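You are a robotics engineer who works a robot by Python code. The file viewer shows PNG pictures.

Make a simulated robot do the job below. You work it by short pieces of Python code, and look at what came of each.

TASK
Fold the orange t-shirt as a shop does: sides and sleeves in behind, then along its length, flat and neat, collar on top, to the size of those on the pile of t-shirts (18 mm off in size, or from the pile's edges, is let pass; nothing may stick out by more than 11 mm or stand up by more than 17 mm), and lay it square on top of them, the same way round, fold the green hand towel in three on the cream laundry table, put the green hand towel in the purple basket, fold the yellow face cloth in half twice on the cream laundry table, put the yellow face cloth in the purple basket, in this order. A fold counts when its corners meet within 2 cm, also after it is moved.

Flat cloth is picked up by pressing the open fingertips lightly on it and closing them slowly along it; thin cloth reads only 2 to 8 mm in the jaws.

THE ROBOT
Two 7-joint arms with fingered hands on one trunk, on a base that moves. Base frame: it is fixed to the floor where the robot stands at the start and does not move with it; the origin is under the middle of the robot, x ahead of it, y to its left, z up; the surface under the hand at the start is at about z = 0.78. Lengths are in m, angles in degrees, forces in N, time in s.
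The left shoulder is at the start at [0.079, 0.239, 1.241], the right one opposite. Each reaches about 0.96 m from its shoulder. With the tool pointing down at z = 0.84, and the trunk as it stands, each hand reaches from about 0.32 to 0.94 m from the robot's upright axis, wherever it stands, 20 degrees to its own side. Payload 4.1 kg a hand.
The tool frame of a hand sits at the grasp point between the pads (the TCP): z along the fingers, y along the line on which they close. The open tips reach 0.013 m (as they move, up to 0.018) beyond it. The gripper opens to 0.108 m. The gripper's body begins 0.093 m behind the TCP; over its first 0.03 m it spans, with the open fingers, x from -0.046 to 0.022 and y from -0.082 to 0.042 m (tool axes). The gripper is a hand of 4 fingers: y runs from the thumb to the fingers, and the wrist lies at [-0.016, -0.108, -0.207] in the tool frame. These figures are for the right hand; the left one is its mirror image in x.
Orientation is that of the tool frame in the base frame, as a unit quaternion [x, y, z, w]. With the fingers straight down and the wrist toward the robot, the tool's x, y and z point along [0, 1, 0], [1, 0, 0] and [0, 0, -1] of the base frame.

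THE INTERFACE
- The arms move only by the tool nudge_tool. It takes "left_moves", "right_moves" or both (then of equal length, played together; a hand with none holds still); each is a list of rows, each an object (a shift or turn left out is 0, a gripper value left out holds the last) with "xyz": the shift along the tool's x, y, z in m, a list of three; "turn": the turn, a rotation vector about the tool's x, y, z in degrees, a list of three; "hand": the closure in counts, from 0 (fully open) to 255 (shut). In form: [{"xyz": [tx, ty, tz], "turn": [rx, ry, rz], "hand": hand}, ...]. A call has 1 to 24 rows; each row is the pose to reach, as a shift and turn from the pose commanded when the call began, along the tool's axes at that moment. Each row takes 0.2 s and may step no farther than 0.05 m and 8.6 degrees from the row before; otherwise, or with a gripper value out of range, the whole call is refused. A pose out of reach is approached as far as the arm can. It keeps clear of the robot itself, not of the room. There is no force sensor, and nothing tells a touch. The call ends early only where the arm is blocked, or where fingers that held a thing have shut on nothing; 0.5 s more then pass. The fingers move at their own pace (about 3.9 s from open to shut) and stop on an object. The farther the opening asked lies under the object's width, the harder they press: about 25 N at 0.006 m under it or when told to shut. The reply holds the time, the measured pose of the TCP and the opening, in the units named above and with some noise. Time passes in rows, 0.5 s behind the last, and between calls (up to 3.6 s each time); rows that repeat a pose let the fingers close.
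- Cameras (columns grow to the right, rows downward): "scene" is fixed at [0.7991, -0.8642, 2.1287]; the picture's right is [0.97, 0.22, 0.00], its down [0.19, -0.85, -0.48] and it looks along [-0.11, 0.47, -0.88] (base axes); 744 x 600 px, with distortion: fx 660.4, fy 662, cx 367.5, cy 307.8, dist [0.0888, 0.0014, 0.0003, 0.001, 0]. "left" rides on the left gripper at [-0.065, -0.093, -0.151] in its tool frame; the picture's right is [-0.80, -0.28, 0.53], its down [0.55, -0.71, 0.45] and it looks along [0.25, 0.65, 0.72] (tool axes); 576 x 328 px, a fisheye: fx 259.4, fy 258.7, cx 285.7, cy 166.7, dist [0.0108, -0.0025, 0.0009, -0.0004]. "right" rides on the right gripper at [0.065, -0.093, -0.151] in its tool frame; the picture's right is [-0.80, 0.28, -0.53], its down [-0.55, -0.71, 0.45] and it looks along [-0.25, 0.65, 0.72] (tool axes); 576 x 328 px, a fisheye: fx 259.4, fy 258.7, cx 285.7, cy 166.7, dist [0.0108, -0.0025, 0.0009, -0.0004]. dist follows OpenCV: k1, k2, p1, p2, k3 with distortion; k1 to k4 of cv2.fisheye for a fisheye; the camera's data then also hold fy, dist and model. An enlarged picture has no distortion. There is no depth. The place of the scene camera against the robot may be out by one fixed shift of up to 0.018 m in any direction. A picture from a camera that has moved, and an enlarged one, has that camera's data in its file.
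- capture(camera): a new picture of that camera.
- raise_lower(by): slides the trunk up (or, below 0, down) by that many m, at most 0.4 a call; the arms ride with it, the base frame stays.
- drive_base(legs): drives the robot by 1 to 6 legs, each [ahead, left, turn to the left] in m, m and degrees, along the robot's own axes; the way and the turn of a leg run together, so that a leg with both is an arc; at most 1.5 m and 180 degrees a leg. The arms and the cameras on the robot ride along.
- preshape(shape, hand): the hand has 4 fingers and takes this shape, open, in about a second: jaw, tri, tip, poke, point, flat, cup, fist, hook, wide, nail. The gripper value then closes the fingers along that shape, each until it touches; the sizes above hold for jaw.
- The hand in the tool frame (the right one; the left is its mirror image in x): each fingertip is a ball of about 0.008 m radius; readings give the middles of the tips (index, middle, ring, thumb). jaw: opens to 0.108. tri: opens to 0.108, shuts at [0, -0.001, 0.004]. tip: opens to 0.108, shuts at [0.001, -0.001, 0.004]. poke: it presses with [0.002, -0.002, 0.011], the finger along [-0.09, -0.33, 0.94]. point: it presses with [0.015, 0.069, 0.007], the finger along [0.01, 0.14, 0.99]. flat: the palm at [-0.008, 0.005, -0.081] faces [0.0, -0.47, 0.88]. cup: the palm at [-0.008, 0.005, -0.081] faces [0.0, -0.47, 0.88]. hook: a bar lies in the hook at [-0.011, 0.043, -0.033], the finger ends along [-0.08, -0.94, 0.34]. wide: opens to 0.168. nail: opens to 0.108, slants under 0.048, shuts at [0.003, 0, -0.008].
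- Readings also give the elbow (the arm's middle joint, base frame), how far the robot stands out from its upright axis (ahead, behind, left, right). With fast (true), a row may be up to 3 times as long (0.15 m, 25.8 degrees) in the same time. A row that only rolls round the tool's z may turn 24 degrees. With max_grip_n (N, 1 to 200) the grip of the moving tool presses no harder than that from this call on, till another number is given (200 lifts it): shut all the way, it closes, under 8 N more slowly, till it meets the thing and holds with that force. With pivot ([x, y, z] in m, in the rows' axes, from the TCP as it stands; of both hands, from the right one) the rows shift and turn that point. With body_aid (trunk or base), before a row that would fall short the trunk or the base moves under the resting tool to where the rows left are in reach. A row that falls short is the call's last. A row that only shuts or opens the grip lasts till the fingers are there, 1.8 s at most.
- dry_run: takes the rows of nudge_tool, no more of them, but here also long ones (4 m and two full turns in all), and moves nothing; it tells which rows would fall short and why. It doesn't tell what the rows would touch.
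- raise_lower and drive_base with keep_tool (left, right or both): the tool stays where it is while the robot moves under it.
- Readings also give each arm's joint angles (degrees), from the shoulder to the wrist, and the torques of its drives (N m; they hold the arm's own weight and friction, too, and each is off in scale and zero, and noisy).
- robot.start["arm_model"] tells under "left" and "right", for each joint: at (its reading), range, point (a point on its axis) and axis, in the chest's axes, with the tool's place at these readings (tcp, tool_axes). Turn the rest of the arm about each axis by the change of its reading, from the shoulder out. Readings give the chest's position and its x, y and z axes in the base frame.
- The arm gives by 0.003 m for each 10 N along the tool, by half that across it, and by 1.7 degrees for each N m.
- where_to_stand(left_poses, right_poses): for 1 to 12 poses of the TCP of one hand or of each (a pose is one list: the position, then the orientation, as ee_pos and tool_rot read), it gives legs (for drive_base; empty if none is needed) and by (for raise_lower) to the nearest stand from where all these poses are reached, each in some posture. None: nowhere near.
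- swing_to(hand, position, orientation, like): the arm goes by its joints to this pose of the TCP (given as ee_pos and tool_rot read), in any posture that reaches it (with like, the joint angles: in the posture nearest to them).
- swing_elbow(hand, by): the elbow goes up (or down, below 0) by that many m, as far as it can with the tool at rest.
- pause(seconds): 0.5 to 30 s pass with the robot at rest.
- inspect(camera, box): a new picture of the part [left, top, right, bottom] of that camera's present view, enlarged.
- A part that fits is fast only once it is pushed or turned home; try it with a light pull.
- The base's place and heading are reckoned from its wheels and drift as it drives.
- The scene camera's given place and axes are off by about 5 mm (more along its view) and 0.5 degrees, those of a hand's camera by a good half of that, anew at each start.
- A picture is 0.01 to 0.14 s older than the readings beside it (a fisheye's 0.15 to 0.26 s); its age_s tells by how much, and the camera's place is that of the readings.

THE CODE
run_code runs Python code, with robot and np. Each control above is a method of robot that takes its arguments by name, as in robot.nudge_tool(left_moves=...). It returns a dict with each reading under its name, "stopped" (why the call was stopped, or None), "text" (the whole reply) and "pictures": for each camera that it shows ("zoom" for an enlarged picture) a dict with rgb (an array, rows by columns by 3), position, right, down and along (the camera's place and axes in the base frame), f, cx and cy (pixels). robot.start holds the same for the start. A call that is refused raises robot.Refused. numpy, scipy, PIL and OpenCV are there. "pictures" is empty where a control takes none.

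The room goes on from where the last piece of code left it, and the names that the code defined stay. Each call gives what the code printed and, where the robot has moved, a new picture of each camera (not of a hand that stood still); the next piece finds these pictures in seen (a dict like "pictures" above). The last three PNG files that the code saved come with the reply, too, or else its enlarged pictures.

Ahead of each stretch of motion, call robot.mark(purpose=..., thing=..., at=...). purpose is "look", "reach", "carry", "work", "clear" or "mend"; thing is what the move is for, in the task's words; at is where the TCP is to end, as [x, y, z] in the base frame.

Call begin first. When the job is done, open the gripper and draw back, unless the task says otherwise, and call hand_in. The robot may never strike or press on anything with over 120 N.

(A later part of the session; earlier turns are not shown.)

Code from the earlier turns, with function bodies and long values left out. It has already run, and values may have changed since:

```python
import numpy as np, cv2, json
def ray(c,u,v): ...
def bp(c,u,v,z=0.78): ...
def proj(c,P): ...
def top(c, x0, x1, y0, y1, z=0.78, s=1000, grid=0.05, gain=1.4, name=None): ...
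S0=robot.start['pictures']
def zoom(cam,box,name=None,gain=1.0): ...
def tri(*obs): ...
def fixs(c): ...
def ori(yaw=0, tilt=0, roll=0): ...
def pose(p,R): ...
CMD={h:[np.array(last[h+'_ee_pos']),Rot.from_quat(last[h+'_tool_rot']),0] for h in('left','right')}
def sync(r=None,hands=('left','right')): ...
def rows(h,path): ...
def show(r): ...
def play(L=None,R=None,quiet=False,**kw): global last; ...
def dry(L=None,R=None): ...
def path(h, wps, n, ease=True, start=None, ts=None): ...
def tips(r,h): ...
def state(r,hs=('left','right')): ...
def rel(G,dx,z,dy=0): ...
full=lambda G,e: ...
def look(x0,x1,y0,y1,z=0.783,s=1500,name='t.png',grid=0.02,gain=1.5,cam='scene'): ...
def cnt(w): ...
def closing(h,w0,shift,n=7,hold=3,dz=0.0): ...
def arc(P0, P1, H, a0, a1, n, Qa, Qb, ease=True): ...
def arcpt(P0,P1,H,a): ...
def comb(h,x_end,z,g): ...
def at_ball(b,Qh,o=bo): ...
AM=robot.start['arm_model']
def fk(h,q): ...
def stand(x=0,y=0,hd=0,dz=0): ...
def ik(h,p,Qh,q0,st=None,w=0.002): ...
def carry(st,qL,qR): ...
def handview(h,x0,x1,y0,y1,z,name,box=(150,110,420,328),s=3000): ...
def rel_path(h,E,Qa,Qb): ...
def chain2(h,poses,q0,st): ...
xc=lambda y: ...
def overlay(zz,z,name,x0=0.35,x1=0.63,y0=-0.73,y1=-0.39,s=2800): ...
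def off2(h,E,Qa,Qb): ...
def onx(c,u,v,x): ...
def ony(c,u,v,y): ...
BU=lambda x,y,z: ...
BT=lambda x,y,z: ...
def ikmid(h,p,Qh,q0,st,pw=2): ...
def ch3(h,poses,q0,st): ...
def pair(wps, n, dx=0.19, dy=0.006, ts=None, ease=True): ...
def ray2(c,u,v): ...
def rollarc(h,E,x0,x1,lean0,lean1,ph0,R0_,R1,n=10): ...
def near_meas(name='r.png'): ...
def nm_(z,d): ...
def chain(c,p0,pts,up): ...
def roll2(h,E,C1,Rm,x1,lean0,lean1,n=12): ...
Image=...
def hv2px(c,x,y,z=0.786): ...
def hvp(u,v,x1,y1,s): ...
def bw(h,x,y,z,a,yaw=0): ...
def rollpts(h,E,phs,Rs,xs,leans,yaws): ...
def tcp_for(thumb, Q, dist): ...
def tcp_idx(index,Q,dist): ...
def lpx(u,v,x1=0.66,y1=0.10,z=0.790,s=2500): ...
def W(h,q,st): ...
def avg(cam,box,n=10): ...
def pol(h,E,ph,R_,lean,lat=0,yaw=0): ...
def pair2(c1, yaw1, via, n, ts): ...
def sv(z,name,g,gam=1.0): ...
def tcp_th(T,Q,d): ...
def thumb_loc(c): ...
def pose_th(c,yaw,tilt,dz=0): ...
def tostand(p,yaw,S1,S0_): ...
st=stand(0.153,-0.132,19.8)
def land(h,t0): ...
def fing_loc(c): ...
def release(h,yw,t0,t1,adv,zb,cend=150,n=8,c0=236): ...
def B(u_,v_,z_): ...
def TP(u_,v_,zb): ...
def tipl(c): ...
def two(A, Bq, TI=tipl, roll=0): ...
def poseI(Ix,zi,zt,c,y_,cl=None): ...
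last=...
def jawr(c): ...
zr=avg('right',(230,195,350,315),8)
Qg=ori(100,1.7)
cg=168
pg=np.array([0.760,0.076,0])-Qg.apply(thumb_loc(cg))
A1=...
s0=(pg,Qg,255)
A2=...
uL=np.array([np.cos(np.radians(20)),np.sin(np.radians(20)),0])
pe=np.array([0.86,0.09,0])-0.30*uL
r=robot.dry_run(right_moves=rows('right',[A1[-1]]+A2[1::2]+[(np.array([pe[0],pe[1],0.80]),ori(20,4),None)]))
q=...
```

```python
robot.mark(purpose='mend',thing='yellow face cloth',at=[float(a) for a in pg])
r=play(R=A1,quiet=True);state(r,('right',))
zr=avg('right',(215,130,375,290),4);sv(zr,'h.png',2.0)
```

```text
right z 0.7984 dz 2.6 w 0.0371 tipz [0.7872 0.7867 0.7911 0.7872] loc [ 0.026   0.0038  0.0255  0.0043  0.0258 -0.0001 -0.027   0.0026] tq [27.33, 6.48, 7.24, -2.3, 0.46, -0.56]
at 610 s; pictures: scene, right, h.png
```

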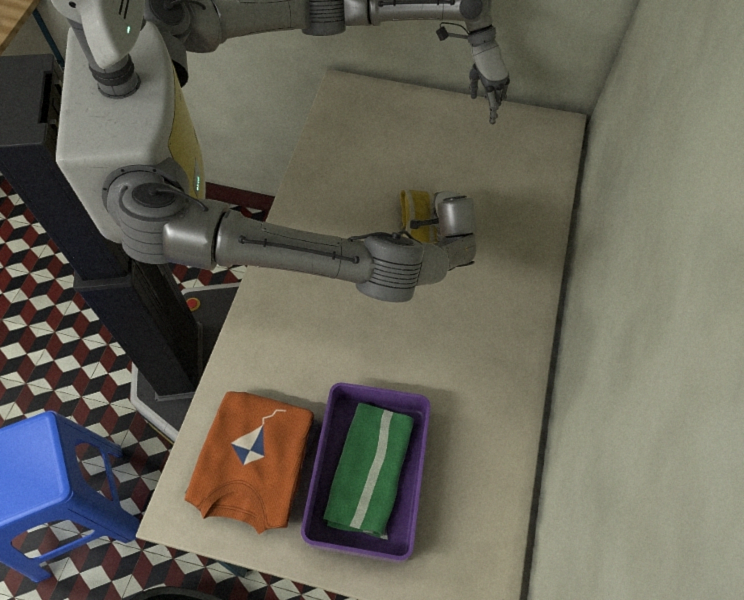

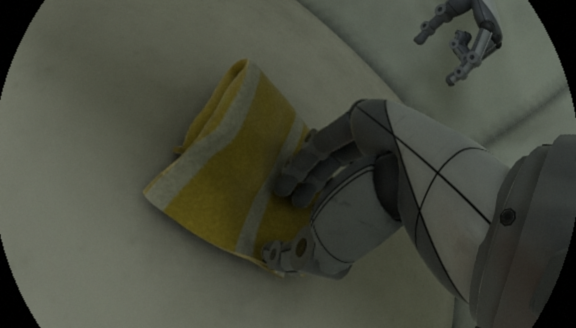

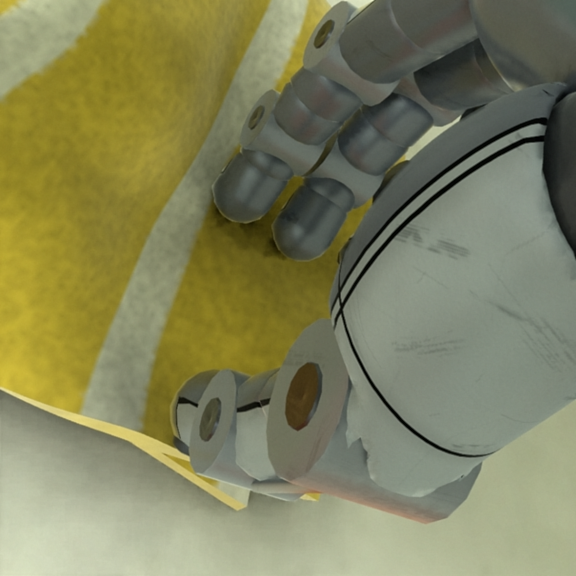

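```python
C=[(pg,Qg,cg+(255-cg)*min(1,(i+1)/8)) for i in range(9)]
r=play(R=C,quiet=True,max_grip_n=14);state(r,('right',))
H=np.array([0.86,0.165,1.04])
robot.mark(purpose='mend',thing='yellow face cloth',at=[float(a) for a in H])
A2=path('right',[(np.array([0.747,0.135,0.87]),Qg,None),(np.array([0.75,0.155,0.96]),ori(95,2),None),(np.array([0.795,0.165,1.035]),ori(74,3),None),(H,ori(50,4),None)],16,ts=[0.27,0.52,0.77,1])
r=play(R=A2,quiet=True);state(r,('right',));print(r['right_joint angles'],r['right_elbow'] if 'right_elbow' in r else '')
c=robot.capture(camera='left');Image.fromarray(np.clip(c['pictures']['left']['rgb']*1.6,0,255).astype(np.uint8)).save('l.png')
uv=proj(fixs(S0['scene']),[H,H-[0,0,0.24]]);m=uv.mean(0)
sv(zoom('scene',[m[0]-75,m[1]-75,m[0]+75,m[1]+75]),'s.png',1.5)
```

```text
right z 0.7978 dz 2.0 w 0.0131 tipz [0.7857 0.7869 0.7901 0.7875] loc [ 0.0131  0.0045  0.0134  0.0033  0.0088  0.     -0.007   0.0021] tq [27.32, 7.22, 6.76, -1.5, 0.34, -0.18]
  right z 1.0386 dz -1.4 w 0.0038 tipz [1.0259 1.0271 1.0309 1.0289] loc [ 0.0105  0.0054  0.0105  0.0042  0.0047  0.0001 -0.0068  0.0012] tq [33.74, 9.69, 5.23, -7.02, 0.78, -1.32]
[118.0, 23.6, -145.3, 74.7, -3.6, 6.8, 158.4] [0.634, -0.176, 1.428]
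at 617 s; pictures: scene, right, l.png, s.png
```

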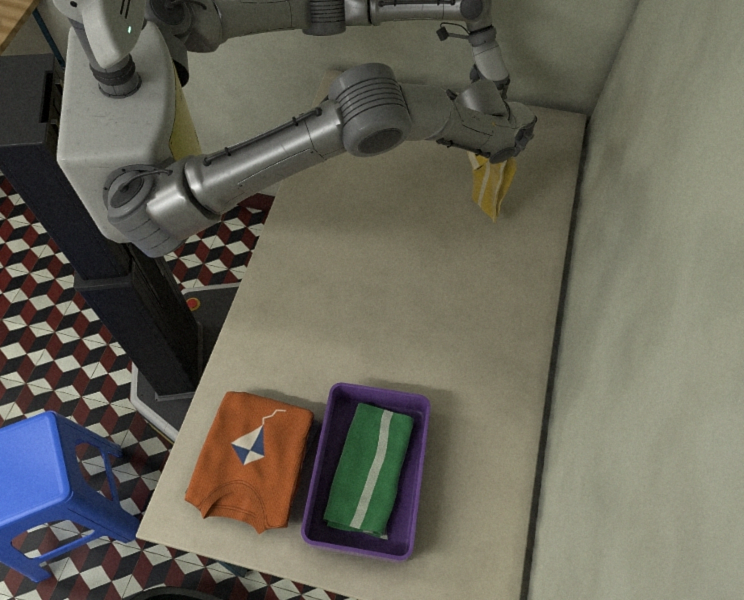

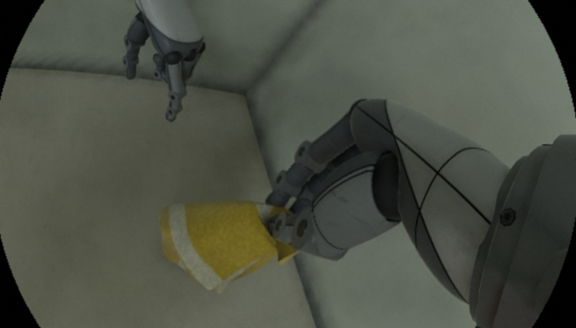

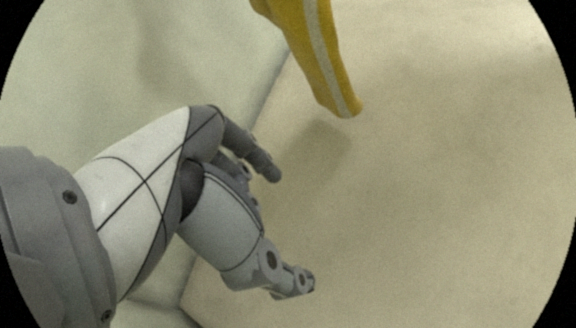

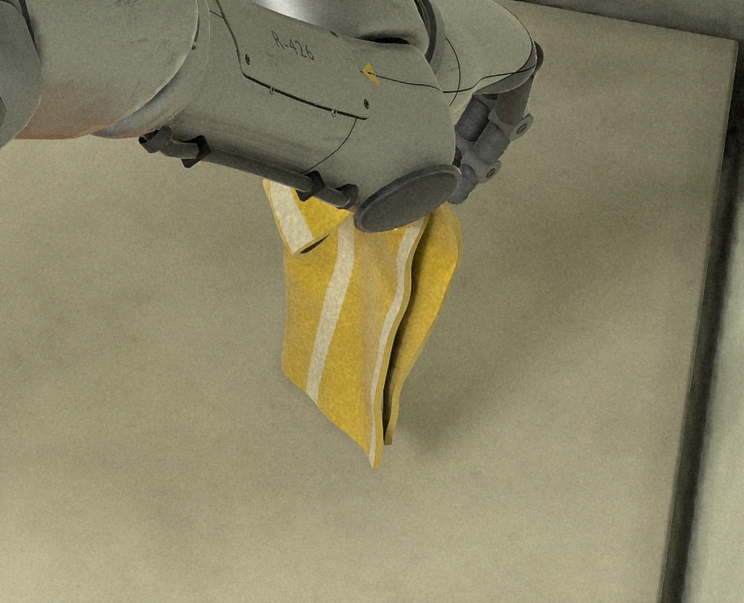

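```python
zs=fixs(zoom('scene',[m[0]-75,m[1]-75,m[0]+75,m[1]+75]))
zl=zoom('left',(240,0,400,160));sv(zl,'l.png',1.8)
zr=zoom('right',(140,160,310,328));sv(zr,'h.png',1.8)
for nm,uvp in(('tube',(283,372)),('B',(377,467)),('T',(390,443))):
    print(nm,[np.round(bp(zs,*uvp,z=z),3) for z in(0.80,0.83,0.86)])
uL=np.array([np.cos(np.radians(50)),np.sin(np.radians(50)),0])
r=robot.dry_run(right_moves=rows('right',[(H-s*uL-[0,0,dz],ori(50,4),None) for s,dz in((0.05,0.04),(0.1,0.08),(0.15,0.13),(0.2,0.17),(0.25,0.21),(0.3,0.238))]));print(r['text'])
```

```text
tube [array([0.818, 0.206, 0.8  ]), array([0.817, 0.182, 0.83 ]), array([0.817, 0.158, 0.86 ])]
B [array([0.884, 0.147, 0.8  ]), array([0.882, 0.124, 0.83 ]), array([0.88 , 0.101, 0.86 ])]
T [array([0.89 , 0.167, 0.8  ]), array([0.888, 0.143, 0.83 ]), array([0.885, 0.12 , 0.86 ])]
every row is in reach
right fingertips at the last pose, as now bent (base frame): [[0.667, -0.05, 0.797], [0.682, -0.063, 0.798], [0.692, -0.078, 0.801], [0.663, -0.069, 0.798]]
at 618 s; pictures: scene, l.png, h.png
```

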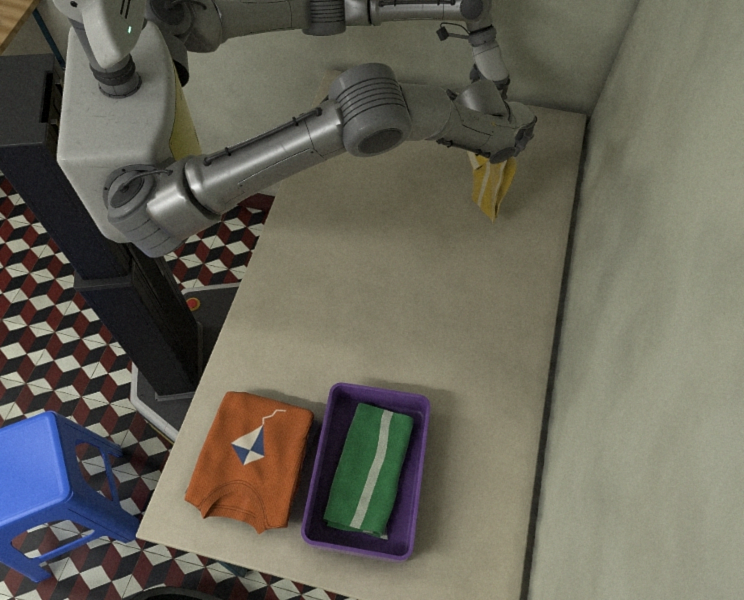

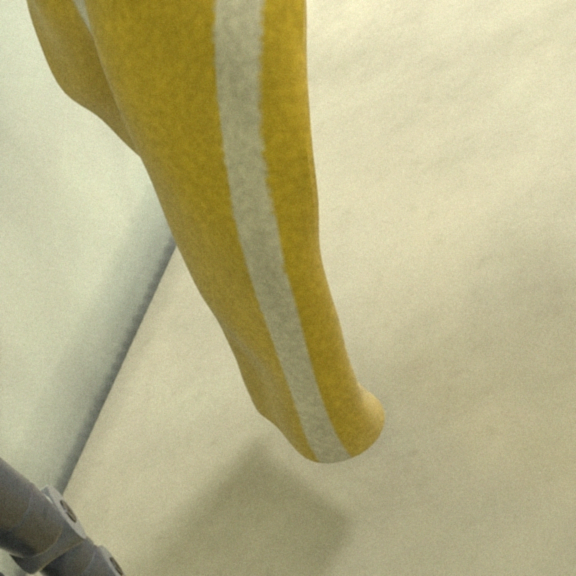

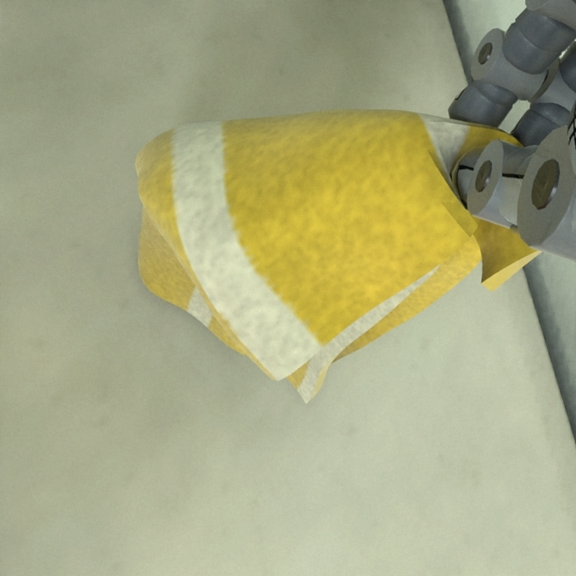

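```python
E=H-0.285*uL;E[2]=0.83
robot.mark(purpose='mend',thing='yellow face cloth',at=[float(E[0]),float(E[1]),0.80])
def Hs(s,z):
    p=H-s*uL;p[2]=z;return p
A3=path('right',[(Hs(0.06,1.012),ori(50,4),None),(Hs(0.14,0.965),ori(50,4),None),(Hs(0.22,0.895),ori(50,4),None),(E,ori(50,3),None)],18,ts=[0.24,0.49,0.75,1])
r=play(R=A3,quiet=True);state(r,('right',));print(r['right_joint angles'],r['right_elbow'])
zz=look(0.58,0.92,-0.14,0.22,z=0.787,s=2400,name='t.png',gain=1.4)
zr=zoom('right',(130,60,398,328));sv(zr,'h.png',1.8)
```

```text
right z 0.8286 dz -1.4 w 0.0038 tipz [0.8173 0.8169 0.8207 0.819 ] loc [ 0.01    0.0039  0.0105  0.0042  0.0047  0.0001 -0.0068  0.0012] tq [24.08, 6.73, 8.89, 2.13, -0.38, -0.6]
[80.4, 51.6, -126.4, 122.2, -4.2, -46.2, 114.0] [0.69, -0.406, 1.244]
at 623 s; pictures: scene, right, t.png, h.png
```

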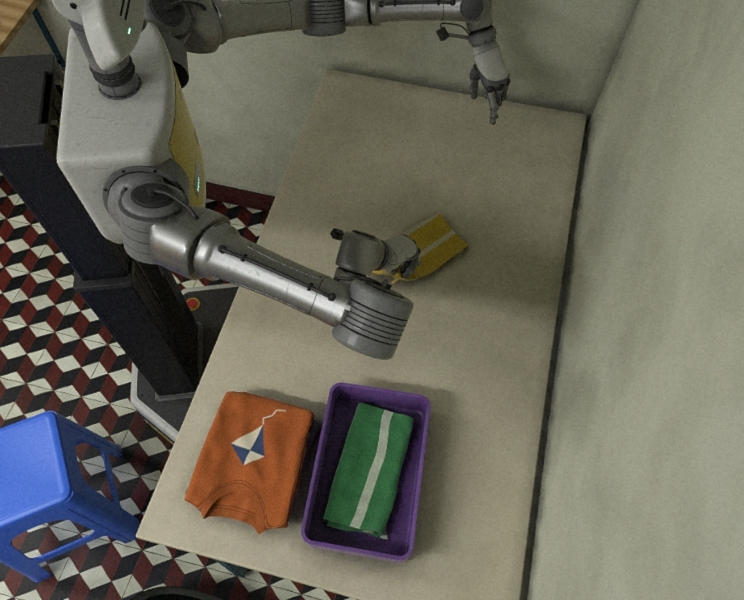

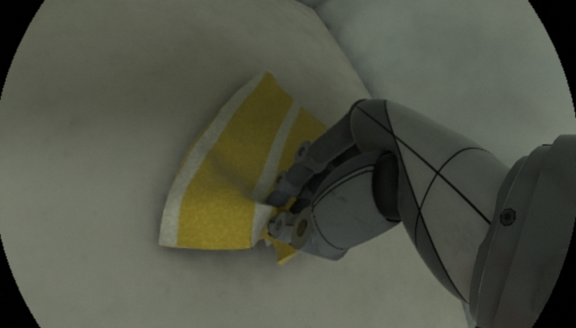

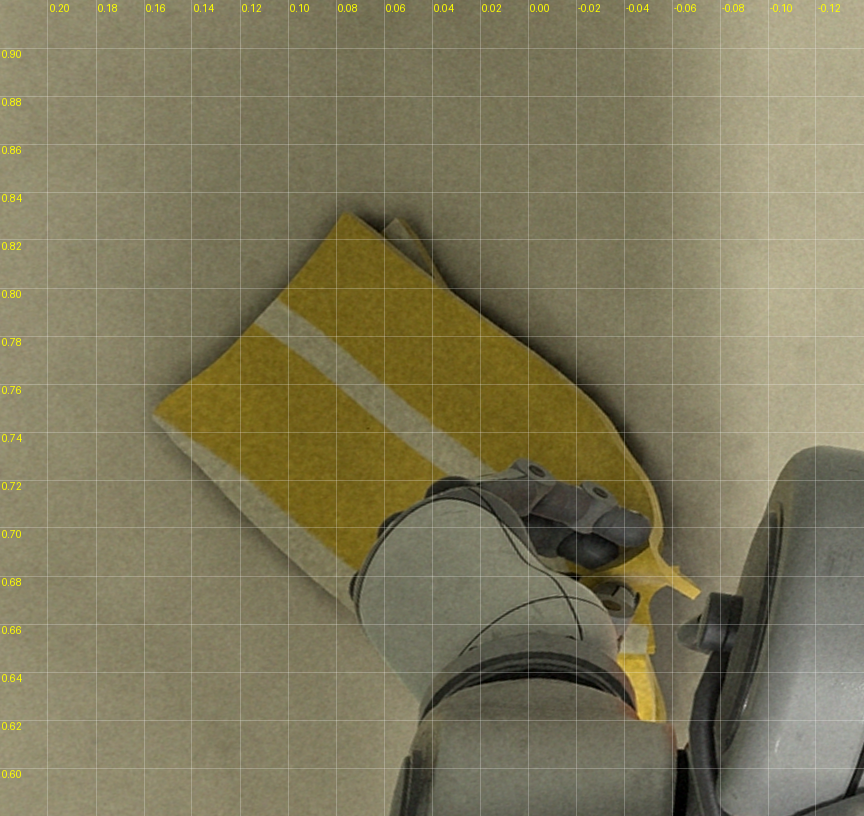

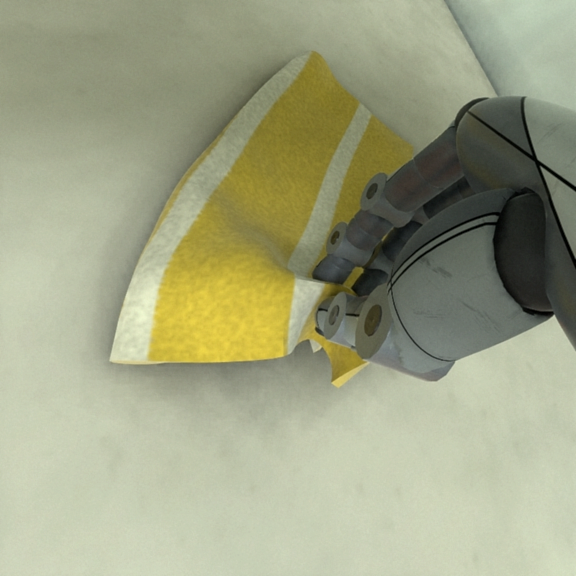

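```python
zr=avg('right',(235,195,315,275),5);sv(zr,'h.png',2.2)
print(tips(r,'right'))
uv=proj(fixs(S0['scene']),[[0.68,-0.07,0.80]])[0]
zs=fixs(avg('scene',[uv[0]-35,uv[1]-35,uv[0]+35,uv[1]+35],4));sv(zs,'s.png',1.6)
cl=robot.capture(camera='left')['pictures']['left'];print(proj(cl,[[0.68,-0.06,0.8],[0.83,0.06,0.79],[0.75,0.155,0.79]]))
zl=zoom('left',(300,0,480,120));sv(zl,'l.png',1.8)
```

```text
[[ 0.6761 -0.0384  0.8253]
 [ 0.6917 -0.0508  0.8249]
 [ 0.7012 -0.0666  0.8287]
 [ 0.6724 -0.0574  0.827 ]]
[[446.8792   5.8639]
 [371.5044  57.4268]
 [414.759   91.3834]]
at 623 s; pictures: h.png, s.png, l.png
```

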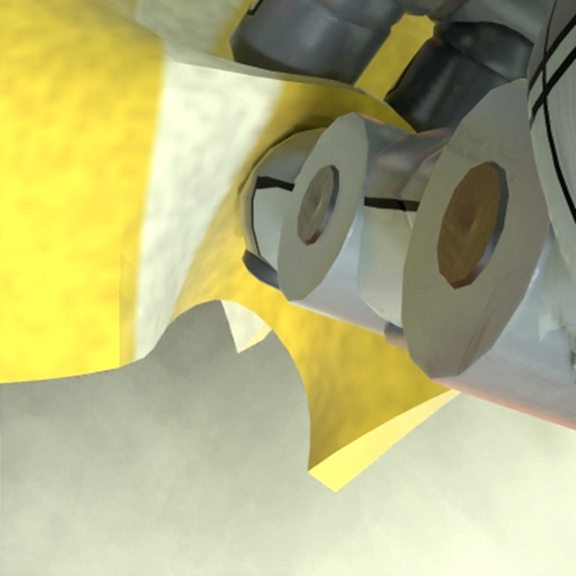

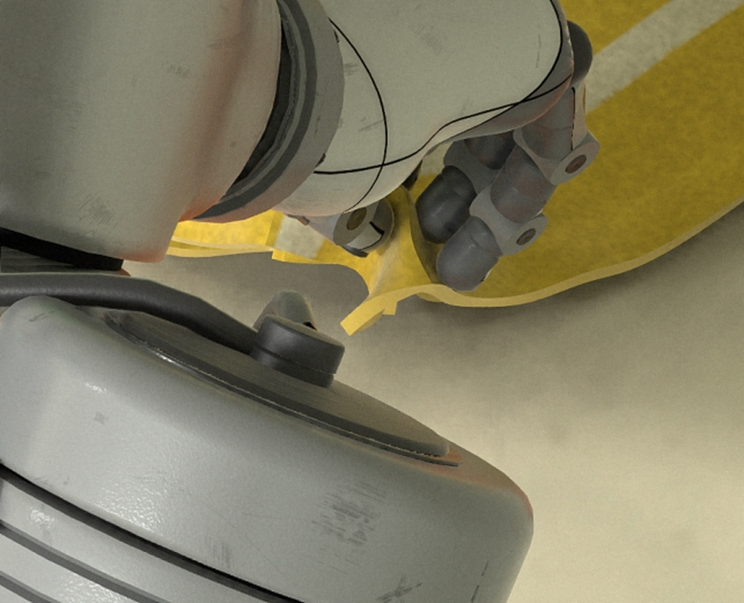

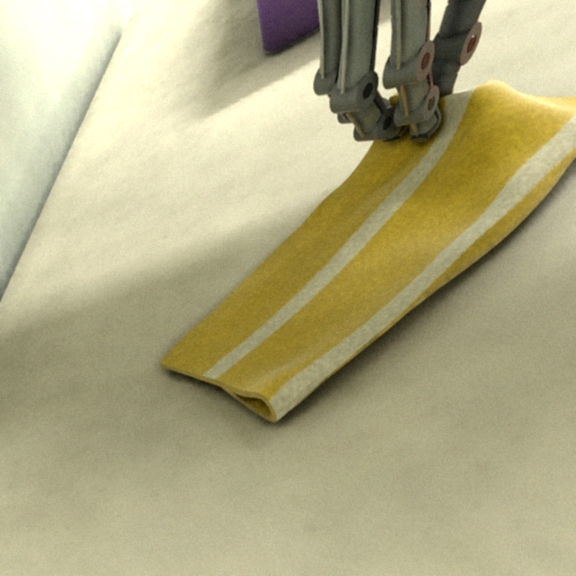

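```python
print('B near',tri((zs,390,314),(zr,240,351)),bp(zs,390,314,0.783),bp(zr,240,351,0.783))
print('T near',tri((zs,345,328),(zr,322,480)))
cr=seen['right'];print('tube near',tri((cr,160,245),(zs,168,252)))
print('T far',tri((zl,163,365),(fixs(zz) if 0 else zz,*proj(zz,[[0.832,0.076,0.787]])[0])))
print('tube far',tri((zl,276,418),(zz,*proj(zz,[[0.748,0.157,0.787]])[0])))
```

```text
B near (array([ 0.6833, -0.0649,  0.7889]), array([0.0005, 0.0005])) [ 0.6831 -0.0609  0.783 ] [ 0.6868 -0.0646  0.783 ]
T near (array([ 0.6745, -0.0837,  0.8098]), array([0.0003, 0.0003]))
tube near (array([ 0.6092, -0.0358,  0.7434]), array([0.0065, 0.0065]))
T far (array([0.8312, 0.0756, 0.7869]), array([0.0008, 0.0008]))
tube far (array([0.7474, 0.1537, 0.791 ]), array([0.0008, 0.0008]))
at 623 s; pictures: none, as the robot has not moved
```

```python
uB=np.array([np.cos(np.radians(39.4)),np.sin(np.radians(39.4)),0]);vB=np.array([-uB[1],uB[0],0])
p1=CMD['right'][0]-0.008*uB+0.04*vB+[0,0,0.04]
robot.mark(purpose='mend',thing='yellow face cloth',at=[float(a) for a in p1])
r=play(R=path('right',[(p1,ori(40,3),None)],6),quiet=True);state(r,('right',))
zz=look(0.52,0.88,-0.14,0.22,z=0.787,s=2400,name='t.png',gain=1.4)
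zr=zoom('right',(130,60,398,328));sv(zr,'h.png',1.8)
zl=zoom('left',(340,0,520,130));sv(zl,'l.png',1.8)
```

```text
right z 0.8693 dz -0.7 w 0.0038 tipz [0.8579 0.8576 0.8611 0.8598] loc [ 0.01    0.0039  0.0105  0.0042  0.0043  0.0004 -0.0068  0.0012] tq [23.57, 6.35, 8.71, 2.07, -0.65, -0.57]
at 625 s; pictures: scene, right, t.png, h.png, l.png
```

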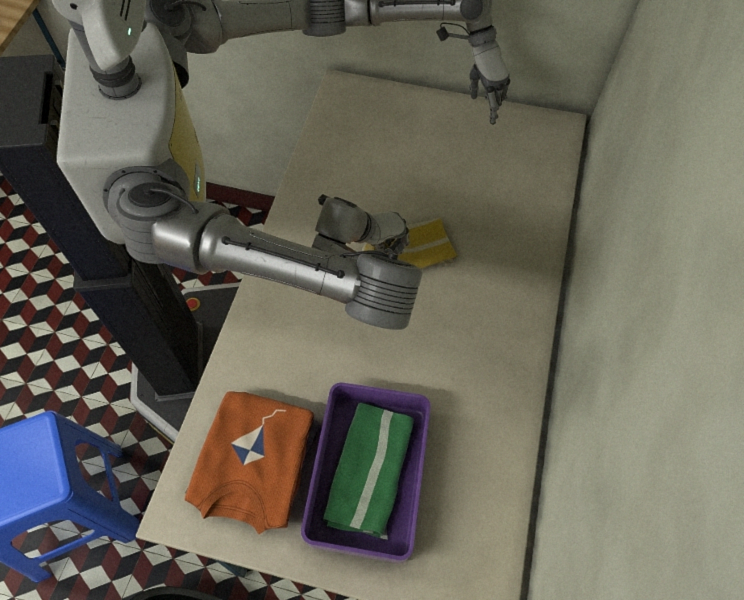

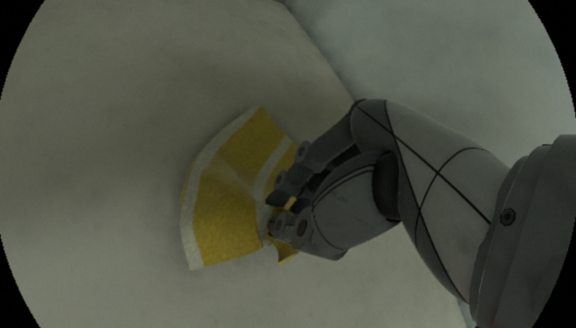

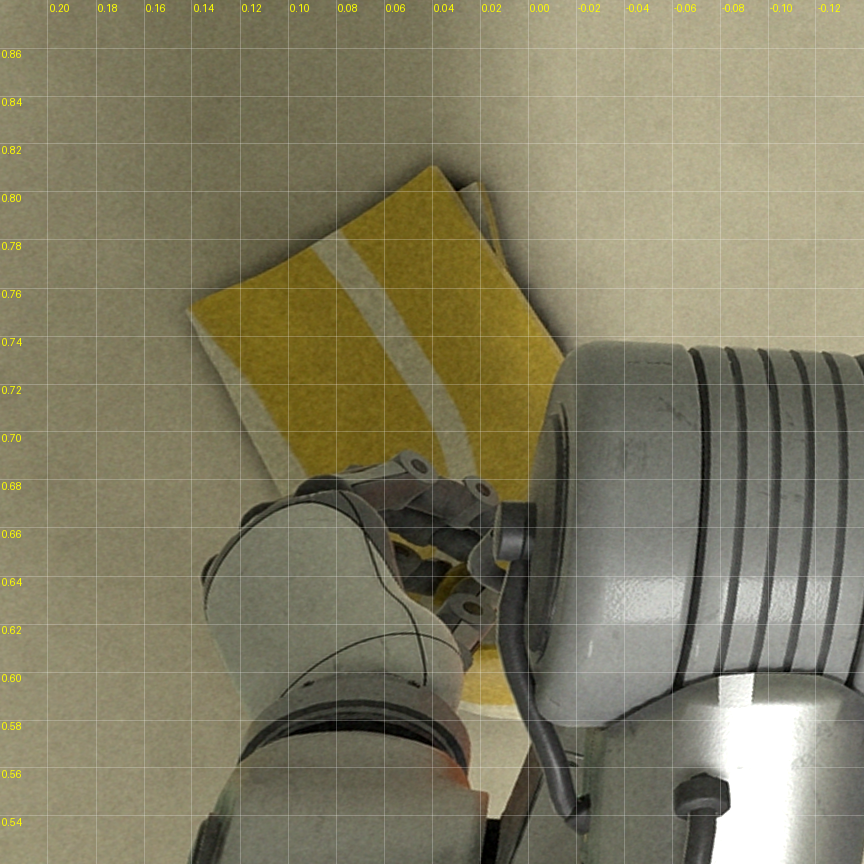

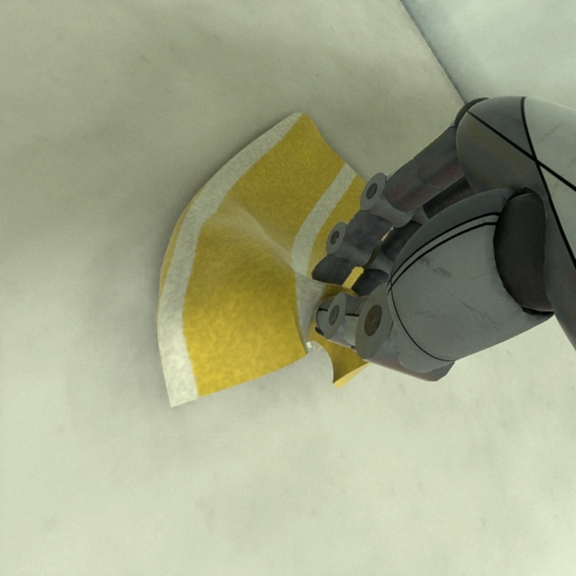

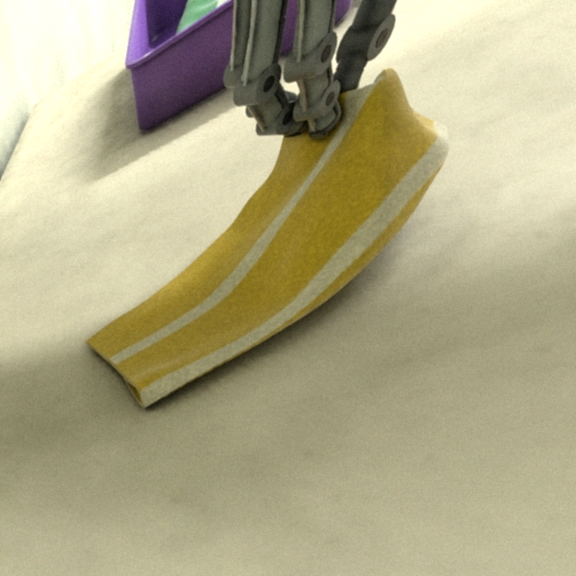

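```python
uD=np.array([np.cos(np.radians(35)),np.sin(np.radians(35)),0])
H=np.array([0.655,-0.015,1.04])
def Hd(s,z):
    p=H+s*uD;p[2]=z;return p
A4=path('right',[(np.array([0.66,-0.01,0.96]),ori(43,2),None),(H,ori(45,2),None)],9,ts=[0.5,1])
A5=path('right',[(Hd(0.05,1.005),ori(45,0),None),(Hd(0.11,0.965),ori(45,-3),None),(Hd(0.16,0.915),ori(45,-7),None),(Hd(0.195,0.868),ori(45,-10),None)],15,start=(H,ori(45,2),255),ts=[0.25,0.52,0.78,1])
rr=robot.dry_run(right_moves=rows('right',A4[2::3]+A5[2::3]));print(rr['text'])
if 'every row' in rr['text']:
    robot.mark(purpose='work',thing='yellow face cloth',at=[float(a) for a in A5[-1][0]])
    r=play(R=A4,quiet=True);state(r,('right',));print(r['right_joint angles'],r['right_elbow'])
    zl=zoom('left',(380,0,576,130));sv(zl,'l.png',1.8)
    zr=zoom('right',(130,150,308,328));sv(zr,'h.png',1.8)
```

```text
every row is in reach
right fingertips at the last pose, as now bent (base frame): [[0.815, 0.111, 0.861], [0.829, 0.097, 0.861], [0.837, 0.081, 0.866], [0.81, 0.093, 0.866]]
  right z 1.0393 dz -0.7 w 0.0038 tipz [1.0278 1.0275 1.0311 1.0299] loc [ 0.01    0.0039  0.0105  0.0042  0.0043  0.0004 -0.0068  0.0012] tq [23.43, 4.62, 9.41, -0.81, -0.54, -0.53]
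[110.4, 56.5, -121.7, 141.3, 30.6, -51.4, 109.7] [0.658, -0.389, 1.424]
at 628 s; pictures: scene, right, l.png, h.png
```

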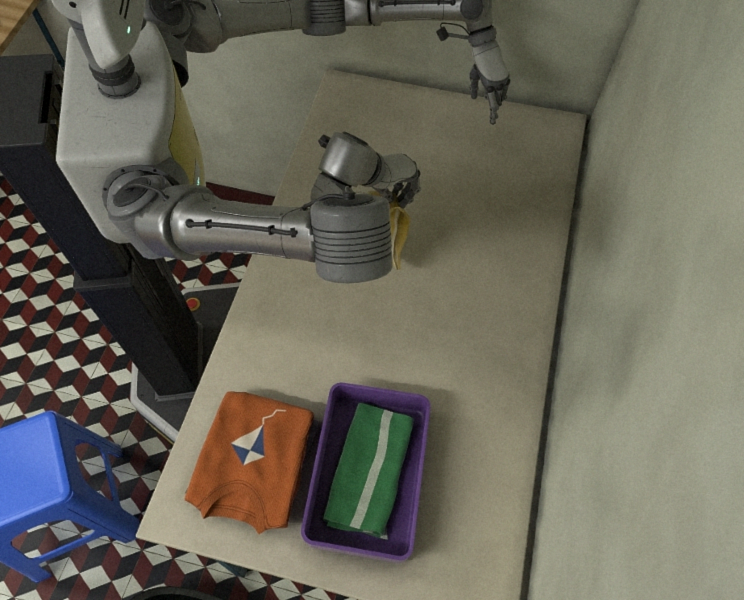

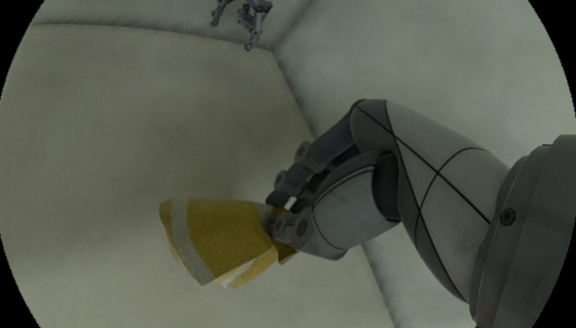

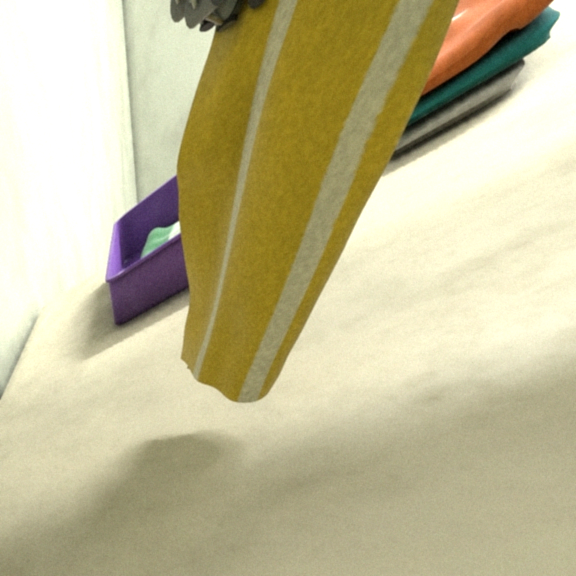

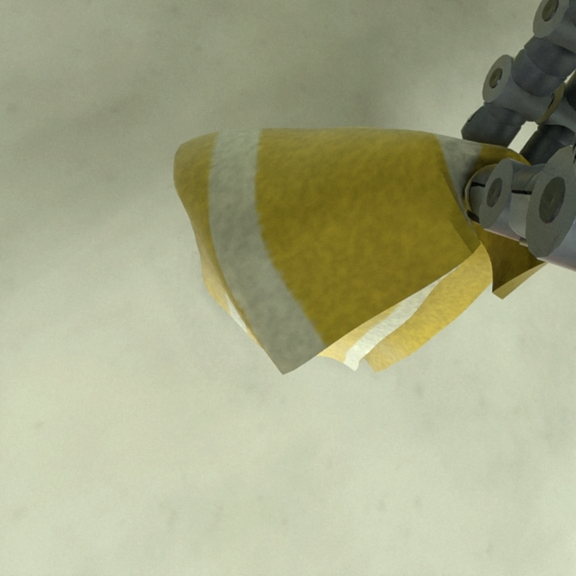

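```python
r=play(R=A5,quiet=True);state(r,('right',));print(r['right_joint angles'],r['right_elbow'])
zz=look(0.58,0.90,-0.10,0.22,z=0.787,s=2700,name='t.png',gain=1.4)
zl=zoom('left',(330,20,490,160));sv(zl,'l.png',1.8)
zr=zoom('right',(130,130,328,328));sv(zr,'h.png',1.8)
```

```text
right z 0.8674 dz -0.6 w 0.0016 tipz [0.8529 0.8543 0.8595 0.8585] loc [ 0.0089  0.005   0.0088  0.0036  0.0025 -0.0005 -0.0086  0.0024] tq [31.84, 8.81, 9.35, -3.42, -0.28, -0.08]
[97.7, 27.8, -125.0, 89.0, 63.2, -26.8, 80.2] [0.685, -0.22, 1.309]
at 635 s; pictures: scene, right, t.png, l.png, h.png
```

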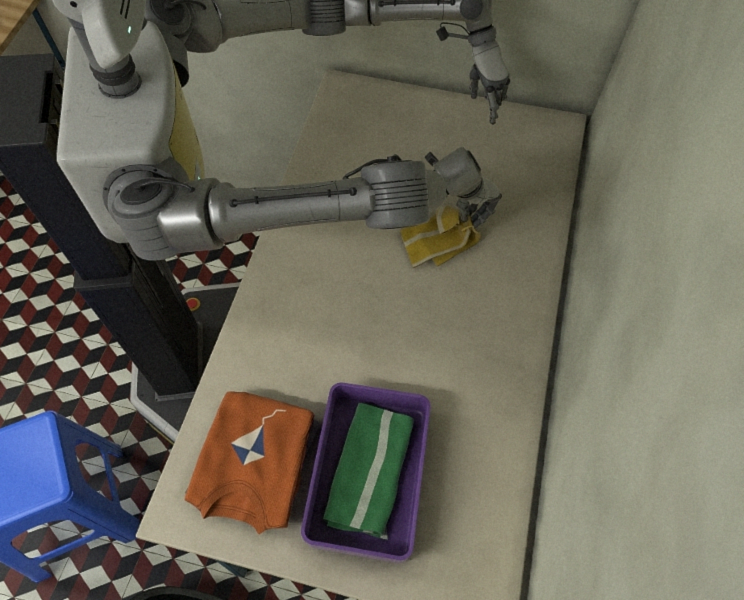

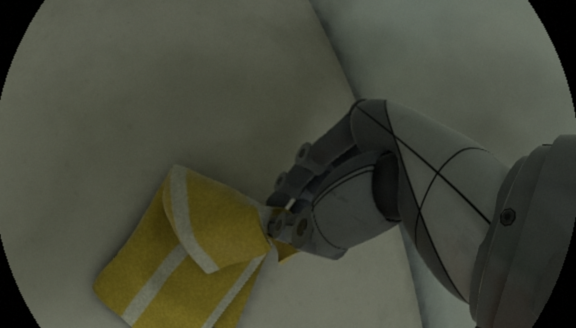

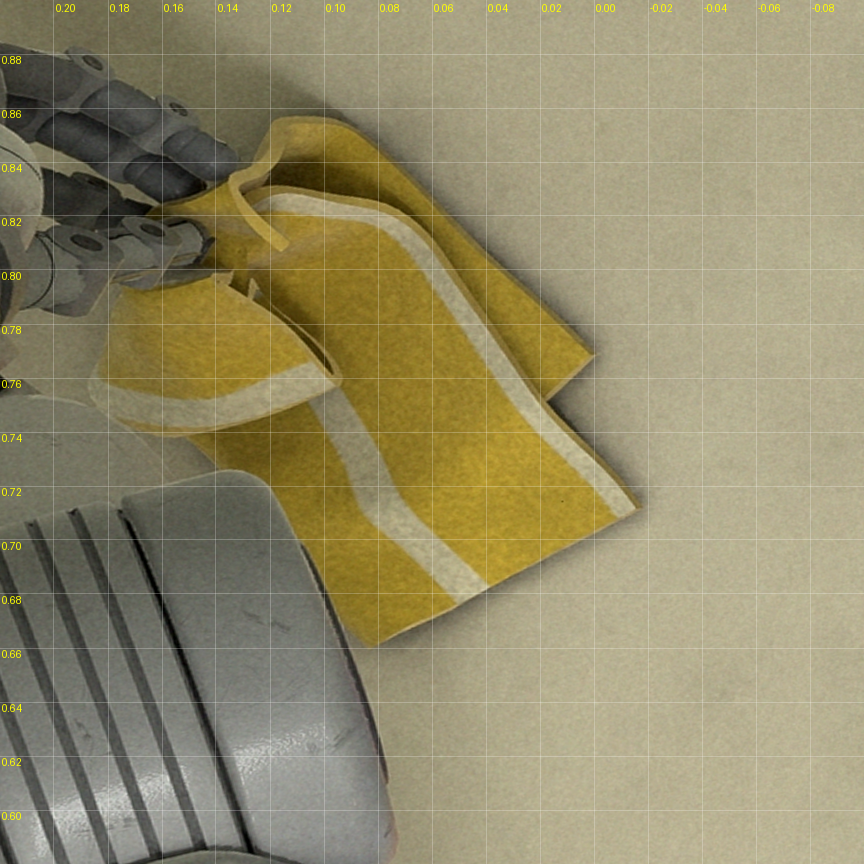

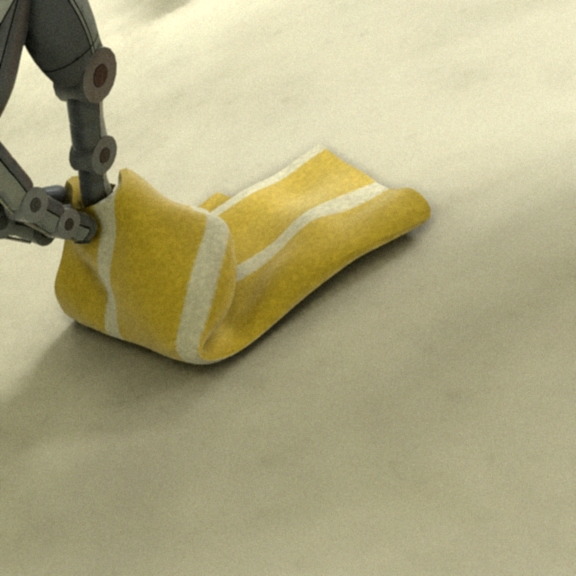

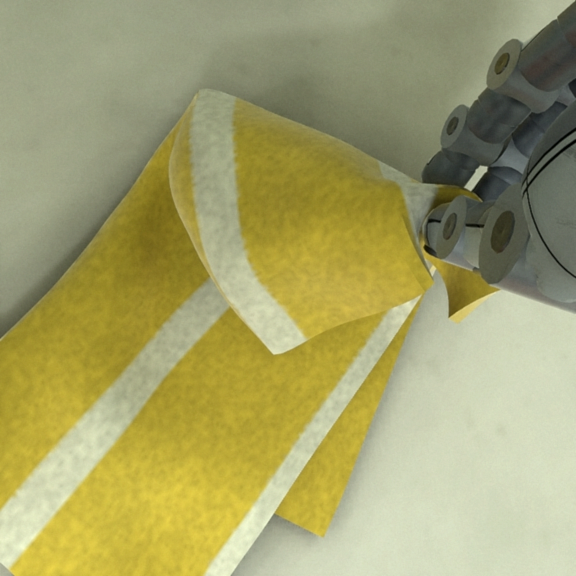

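```python
H=np.array([0.675,-0.075,1.125])
A6=path('right',[(np.array([0.78,0.07,0.97]),ori(48,-10),None),(np.array([0.74,0.02,1.09]),ori(56,-10),None),(H,ori(66,-12),None)],15,ts=[0.33,0.7,1])
uD=np.array([np.cos(np.radians(62)),np.sin(np.radians(62)),0])
A7=path('right',[(Hd(0.06,1.07),ori(66,-12),None),(Hd(0.15,1.00),ori(66,-12),None),(Hd(0.25,0.91),ori(66,-14),None),(Hd(0.33,0.815),ori(66,-18),None)],18,start=(H,ori(66,-12),255),ts=[0.22,0.47,0.74,1])
rr=robot.dry_run(right_moves=rows('right',A6[2::3]+A7[2::3]));print(rr['text'])
```

```text
right hand would fall short: row 11 (row 11: the arm is stretched; short by 0.016 m and 0.0 degrees; the last pose is in reach with the trunk moved by -0.05 m; with body_aid the robot looks for a place from which the rows are in reach)
right fingertips at the last pose, as now bent (base frame): [[0.825, 0.227, 0.806], [0.842, 0.22, 0.807], [0.856, 0.209, 0.813], [0.826, 0.21, 0.814]]
at 635 s; pictures: scene
```

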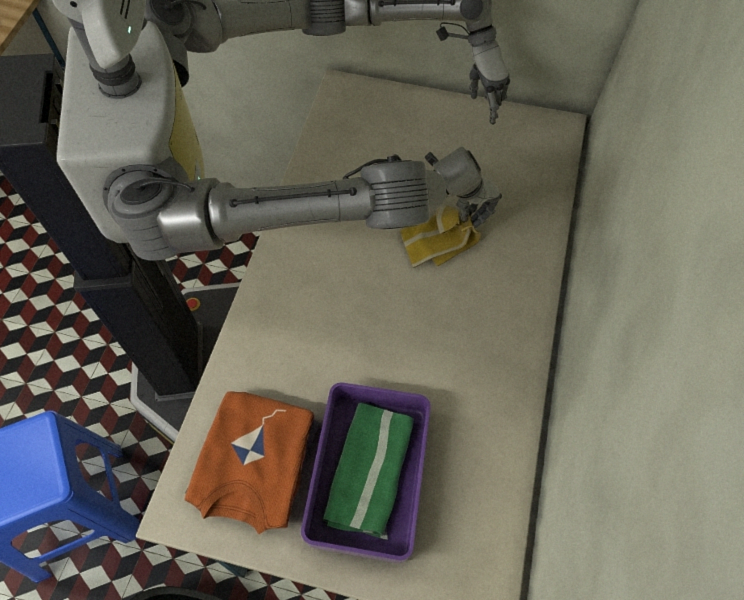

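```python
H=np.array([0.67,-0.11,1.125])
A6=path('right',[(np.array([0.78,0.07,0.97]),ori(48,-10),None),(np.array([0.74,0.01,1.09]),ori(56,-10),None),(H,ori(66,-12),None)],16,ts=[0.31,0.66,1])
A7=path('right',[(Hd(0.06,1.07),ori(66,-12),None),(Hd(0.15,1.00),ori(66,-12),None),(Hd(0.25,0.91),ori(66,-12),None),(Hd(0.33,0.815),ori(66,-14),None)],18,start=(H,ori(66,-12),255),ts=[0.22,0.47,0.74,1])
rr=robot.dry_run(right_moves=rows('right',A6[1::2]+A7[2::3]));print(rr['text'])
if 'every row' in rr['text']:
    robot.mark(purpose='mend',thing='yellow face cloth',at=[float(a) for a in H])
    r=play(R=A6,quiet=True);state(r,('right',));print(r['right_joint angles'],r['right_elbow'])
    zl=zoom('left',(380,0,576,130));sv(zl,'l.png',1.6)
    zr=zoom('right',(110,130,308,328));sv(zr,'h.png',1.8)
```

```text
every row is in reach
right fingertips at the last pose, as now bent (base frame): [[0.82, 0.193, 0.807], [0.837, 0.186, 0.808], [0.851, 0.174, 0.813], [0.821, 0.175, 0.813]]
  right z 1.125 dz -0.0 w 0.0 tipz [1.11   1.1107 1.1166 1.1154] loc [ 0.0087  0.0053  0.0074  0.0049 -0.0001  0.0005 -0.0073  0.0032] tq [19.46, -1.62, 9.46, -4.0, -0.43, 0.45]
[131.6, 71.1, -125.1, 138.5, 92.2, -35.8, 40.0] [0.574, -0.473, 1.505]
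at 640 s; pictures: scene, right, l.png, h.png
```

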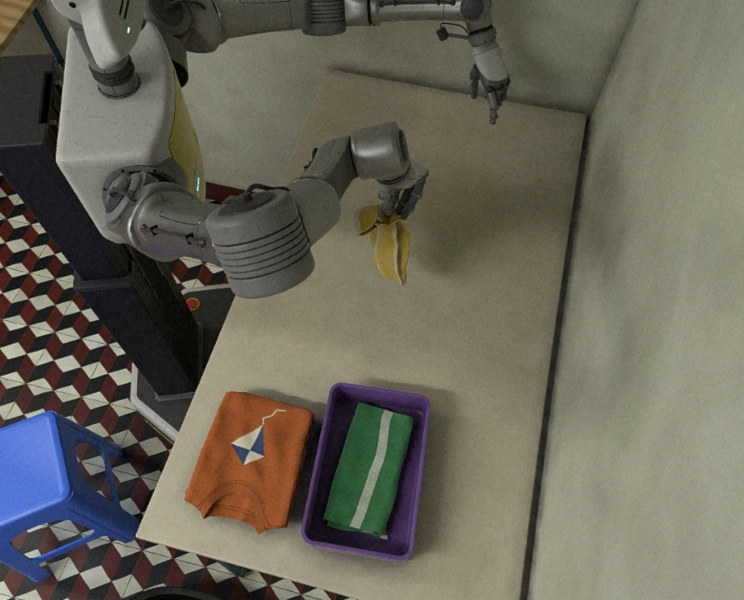

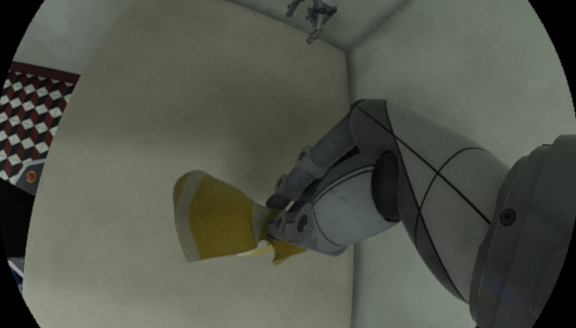

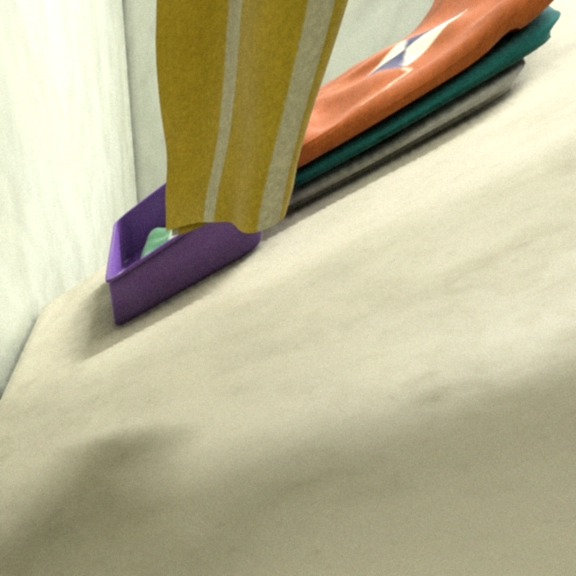

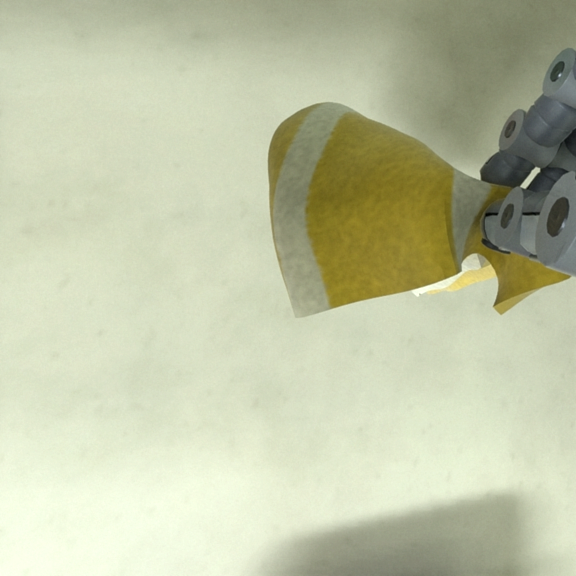

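```python
zs=fixs(avg('scene',[335,185,445,295],3));sv(zs,'s.png',1.7)
zr=avg('right',(235,190,315,270),4);sv(zr,'h.png',2.0)
```

```text
at 643 s; pictures: s.png, h.png
```

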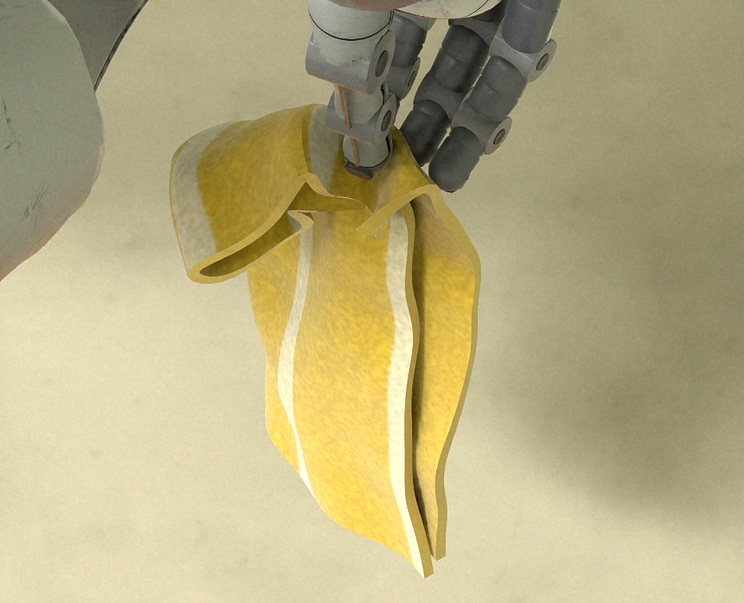

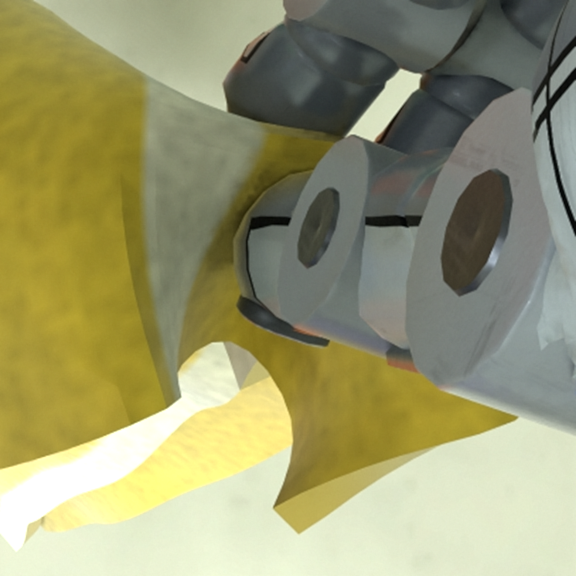

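```python
r=robot.pause(seconds=8);last=r;state(r,('right',))
zs=fixs(zoom('scene',[335,185,455,305]));sv(zs,'s.png',1.7)
zr=zoom('right',(200,170,330,300));sv(zr,'h.png',2.0)
```

```text
right z 1.1246 dz -0.4 w 0.0 tipz [1.1102 1.1103 1.1162 1.115 ] loc [ 0.0091  0.0046  0.0074  0.0049 -0.0001  0.0005 -0.0073  0.0032] tq [19.76, -1.09, 9.45, -4.12, -0.44, 0.45]
at 651 s; pictures: scene, s.png, h.png
```

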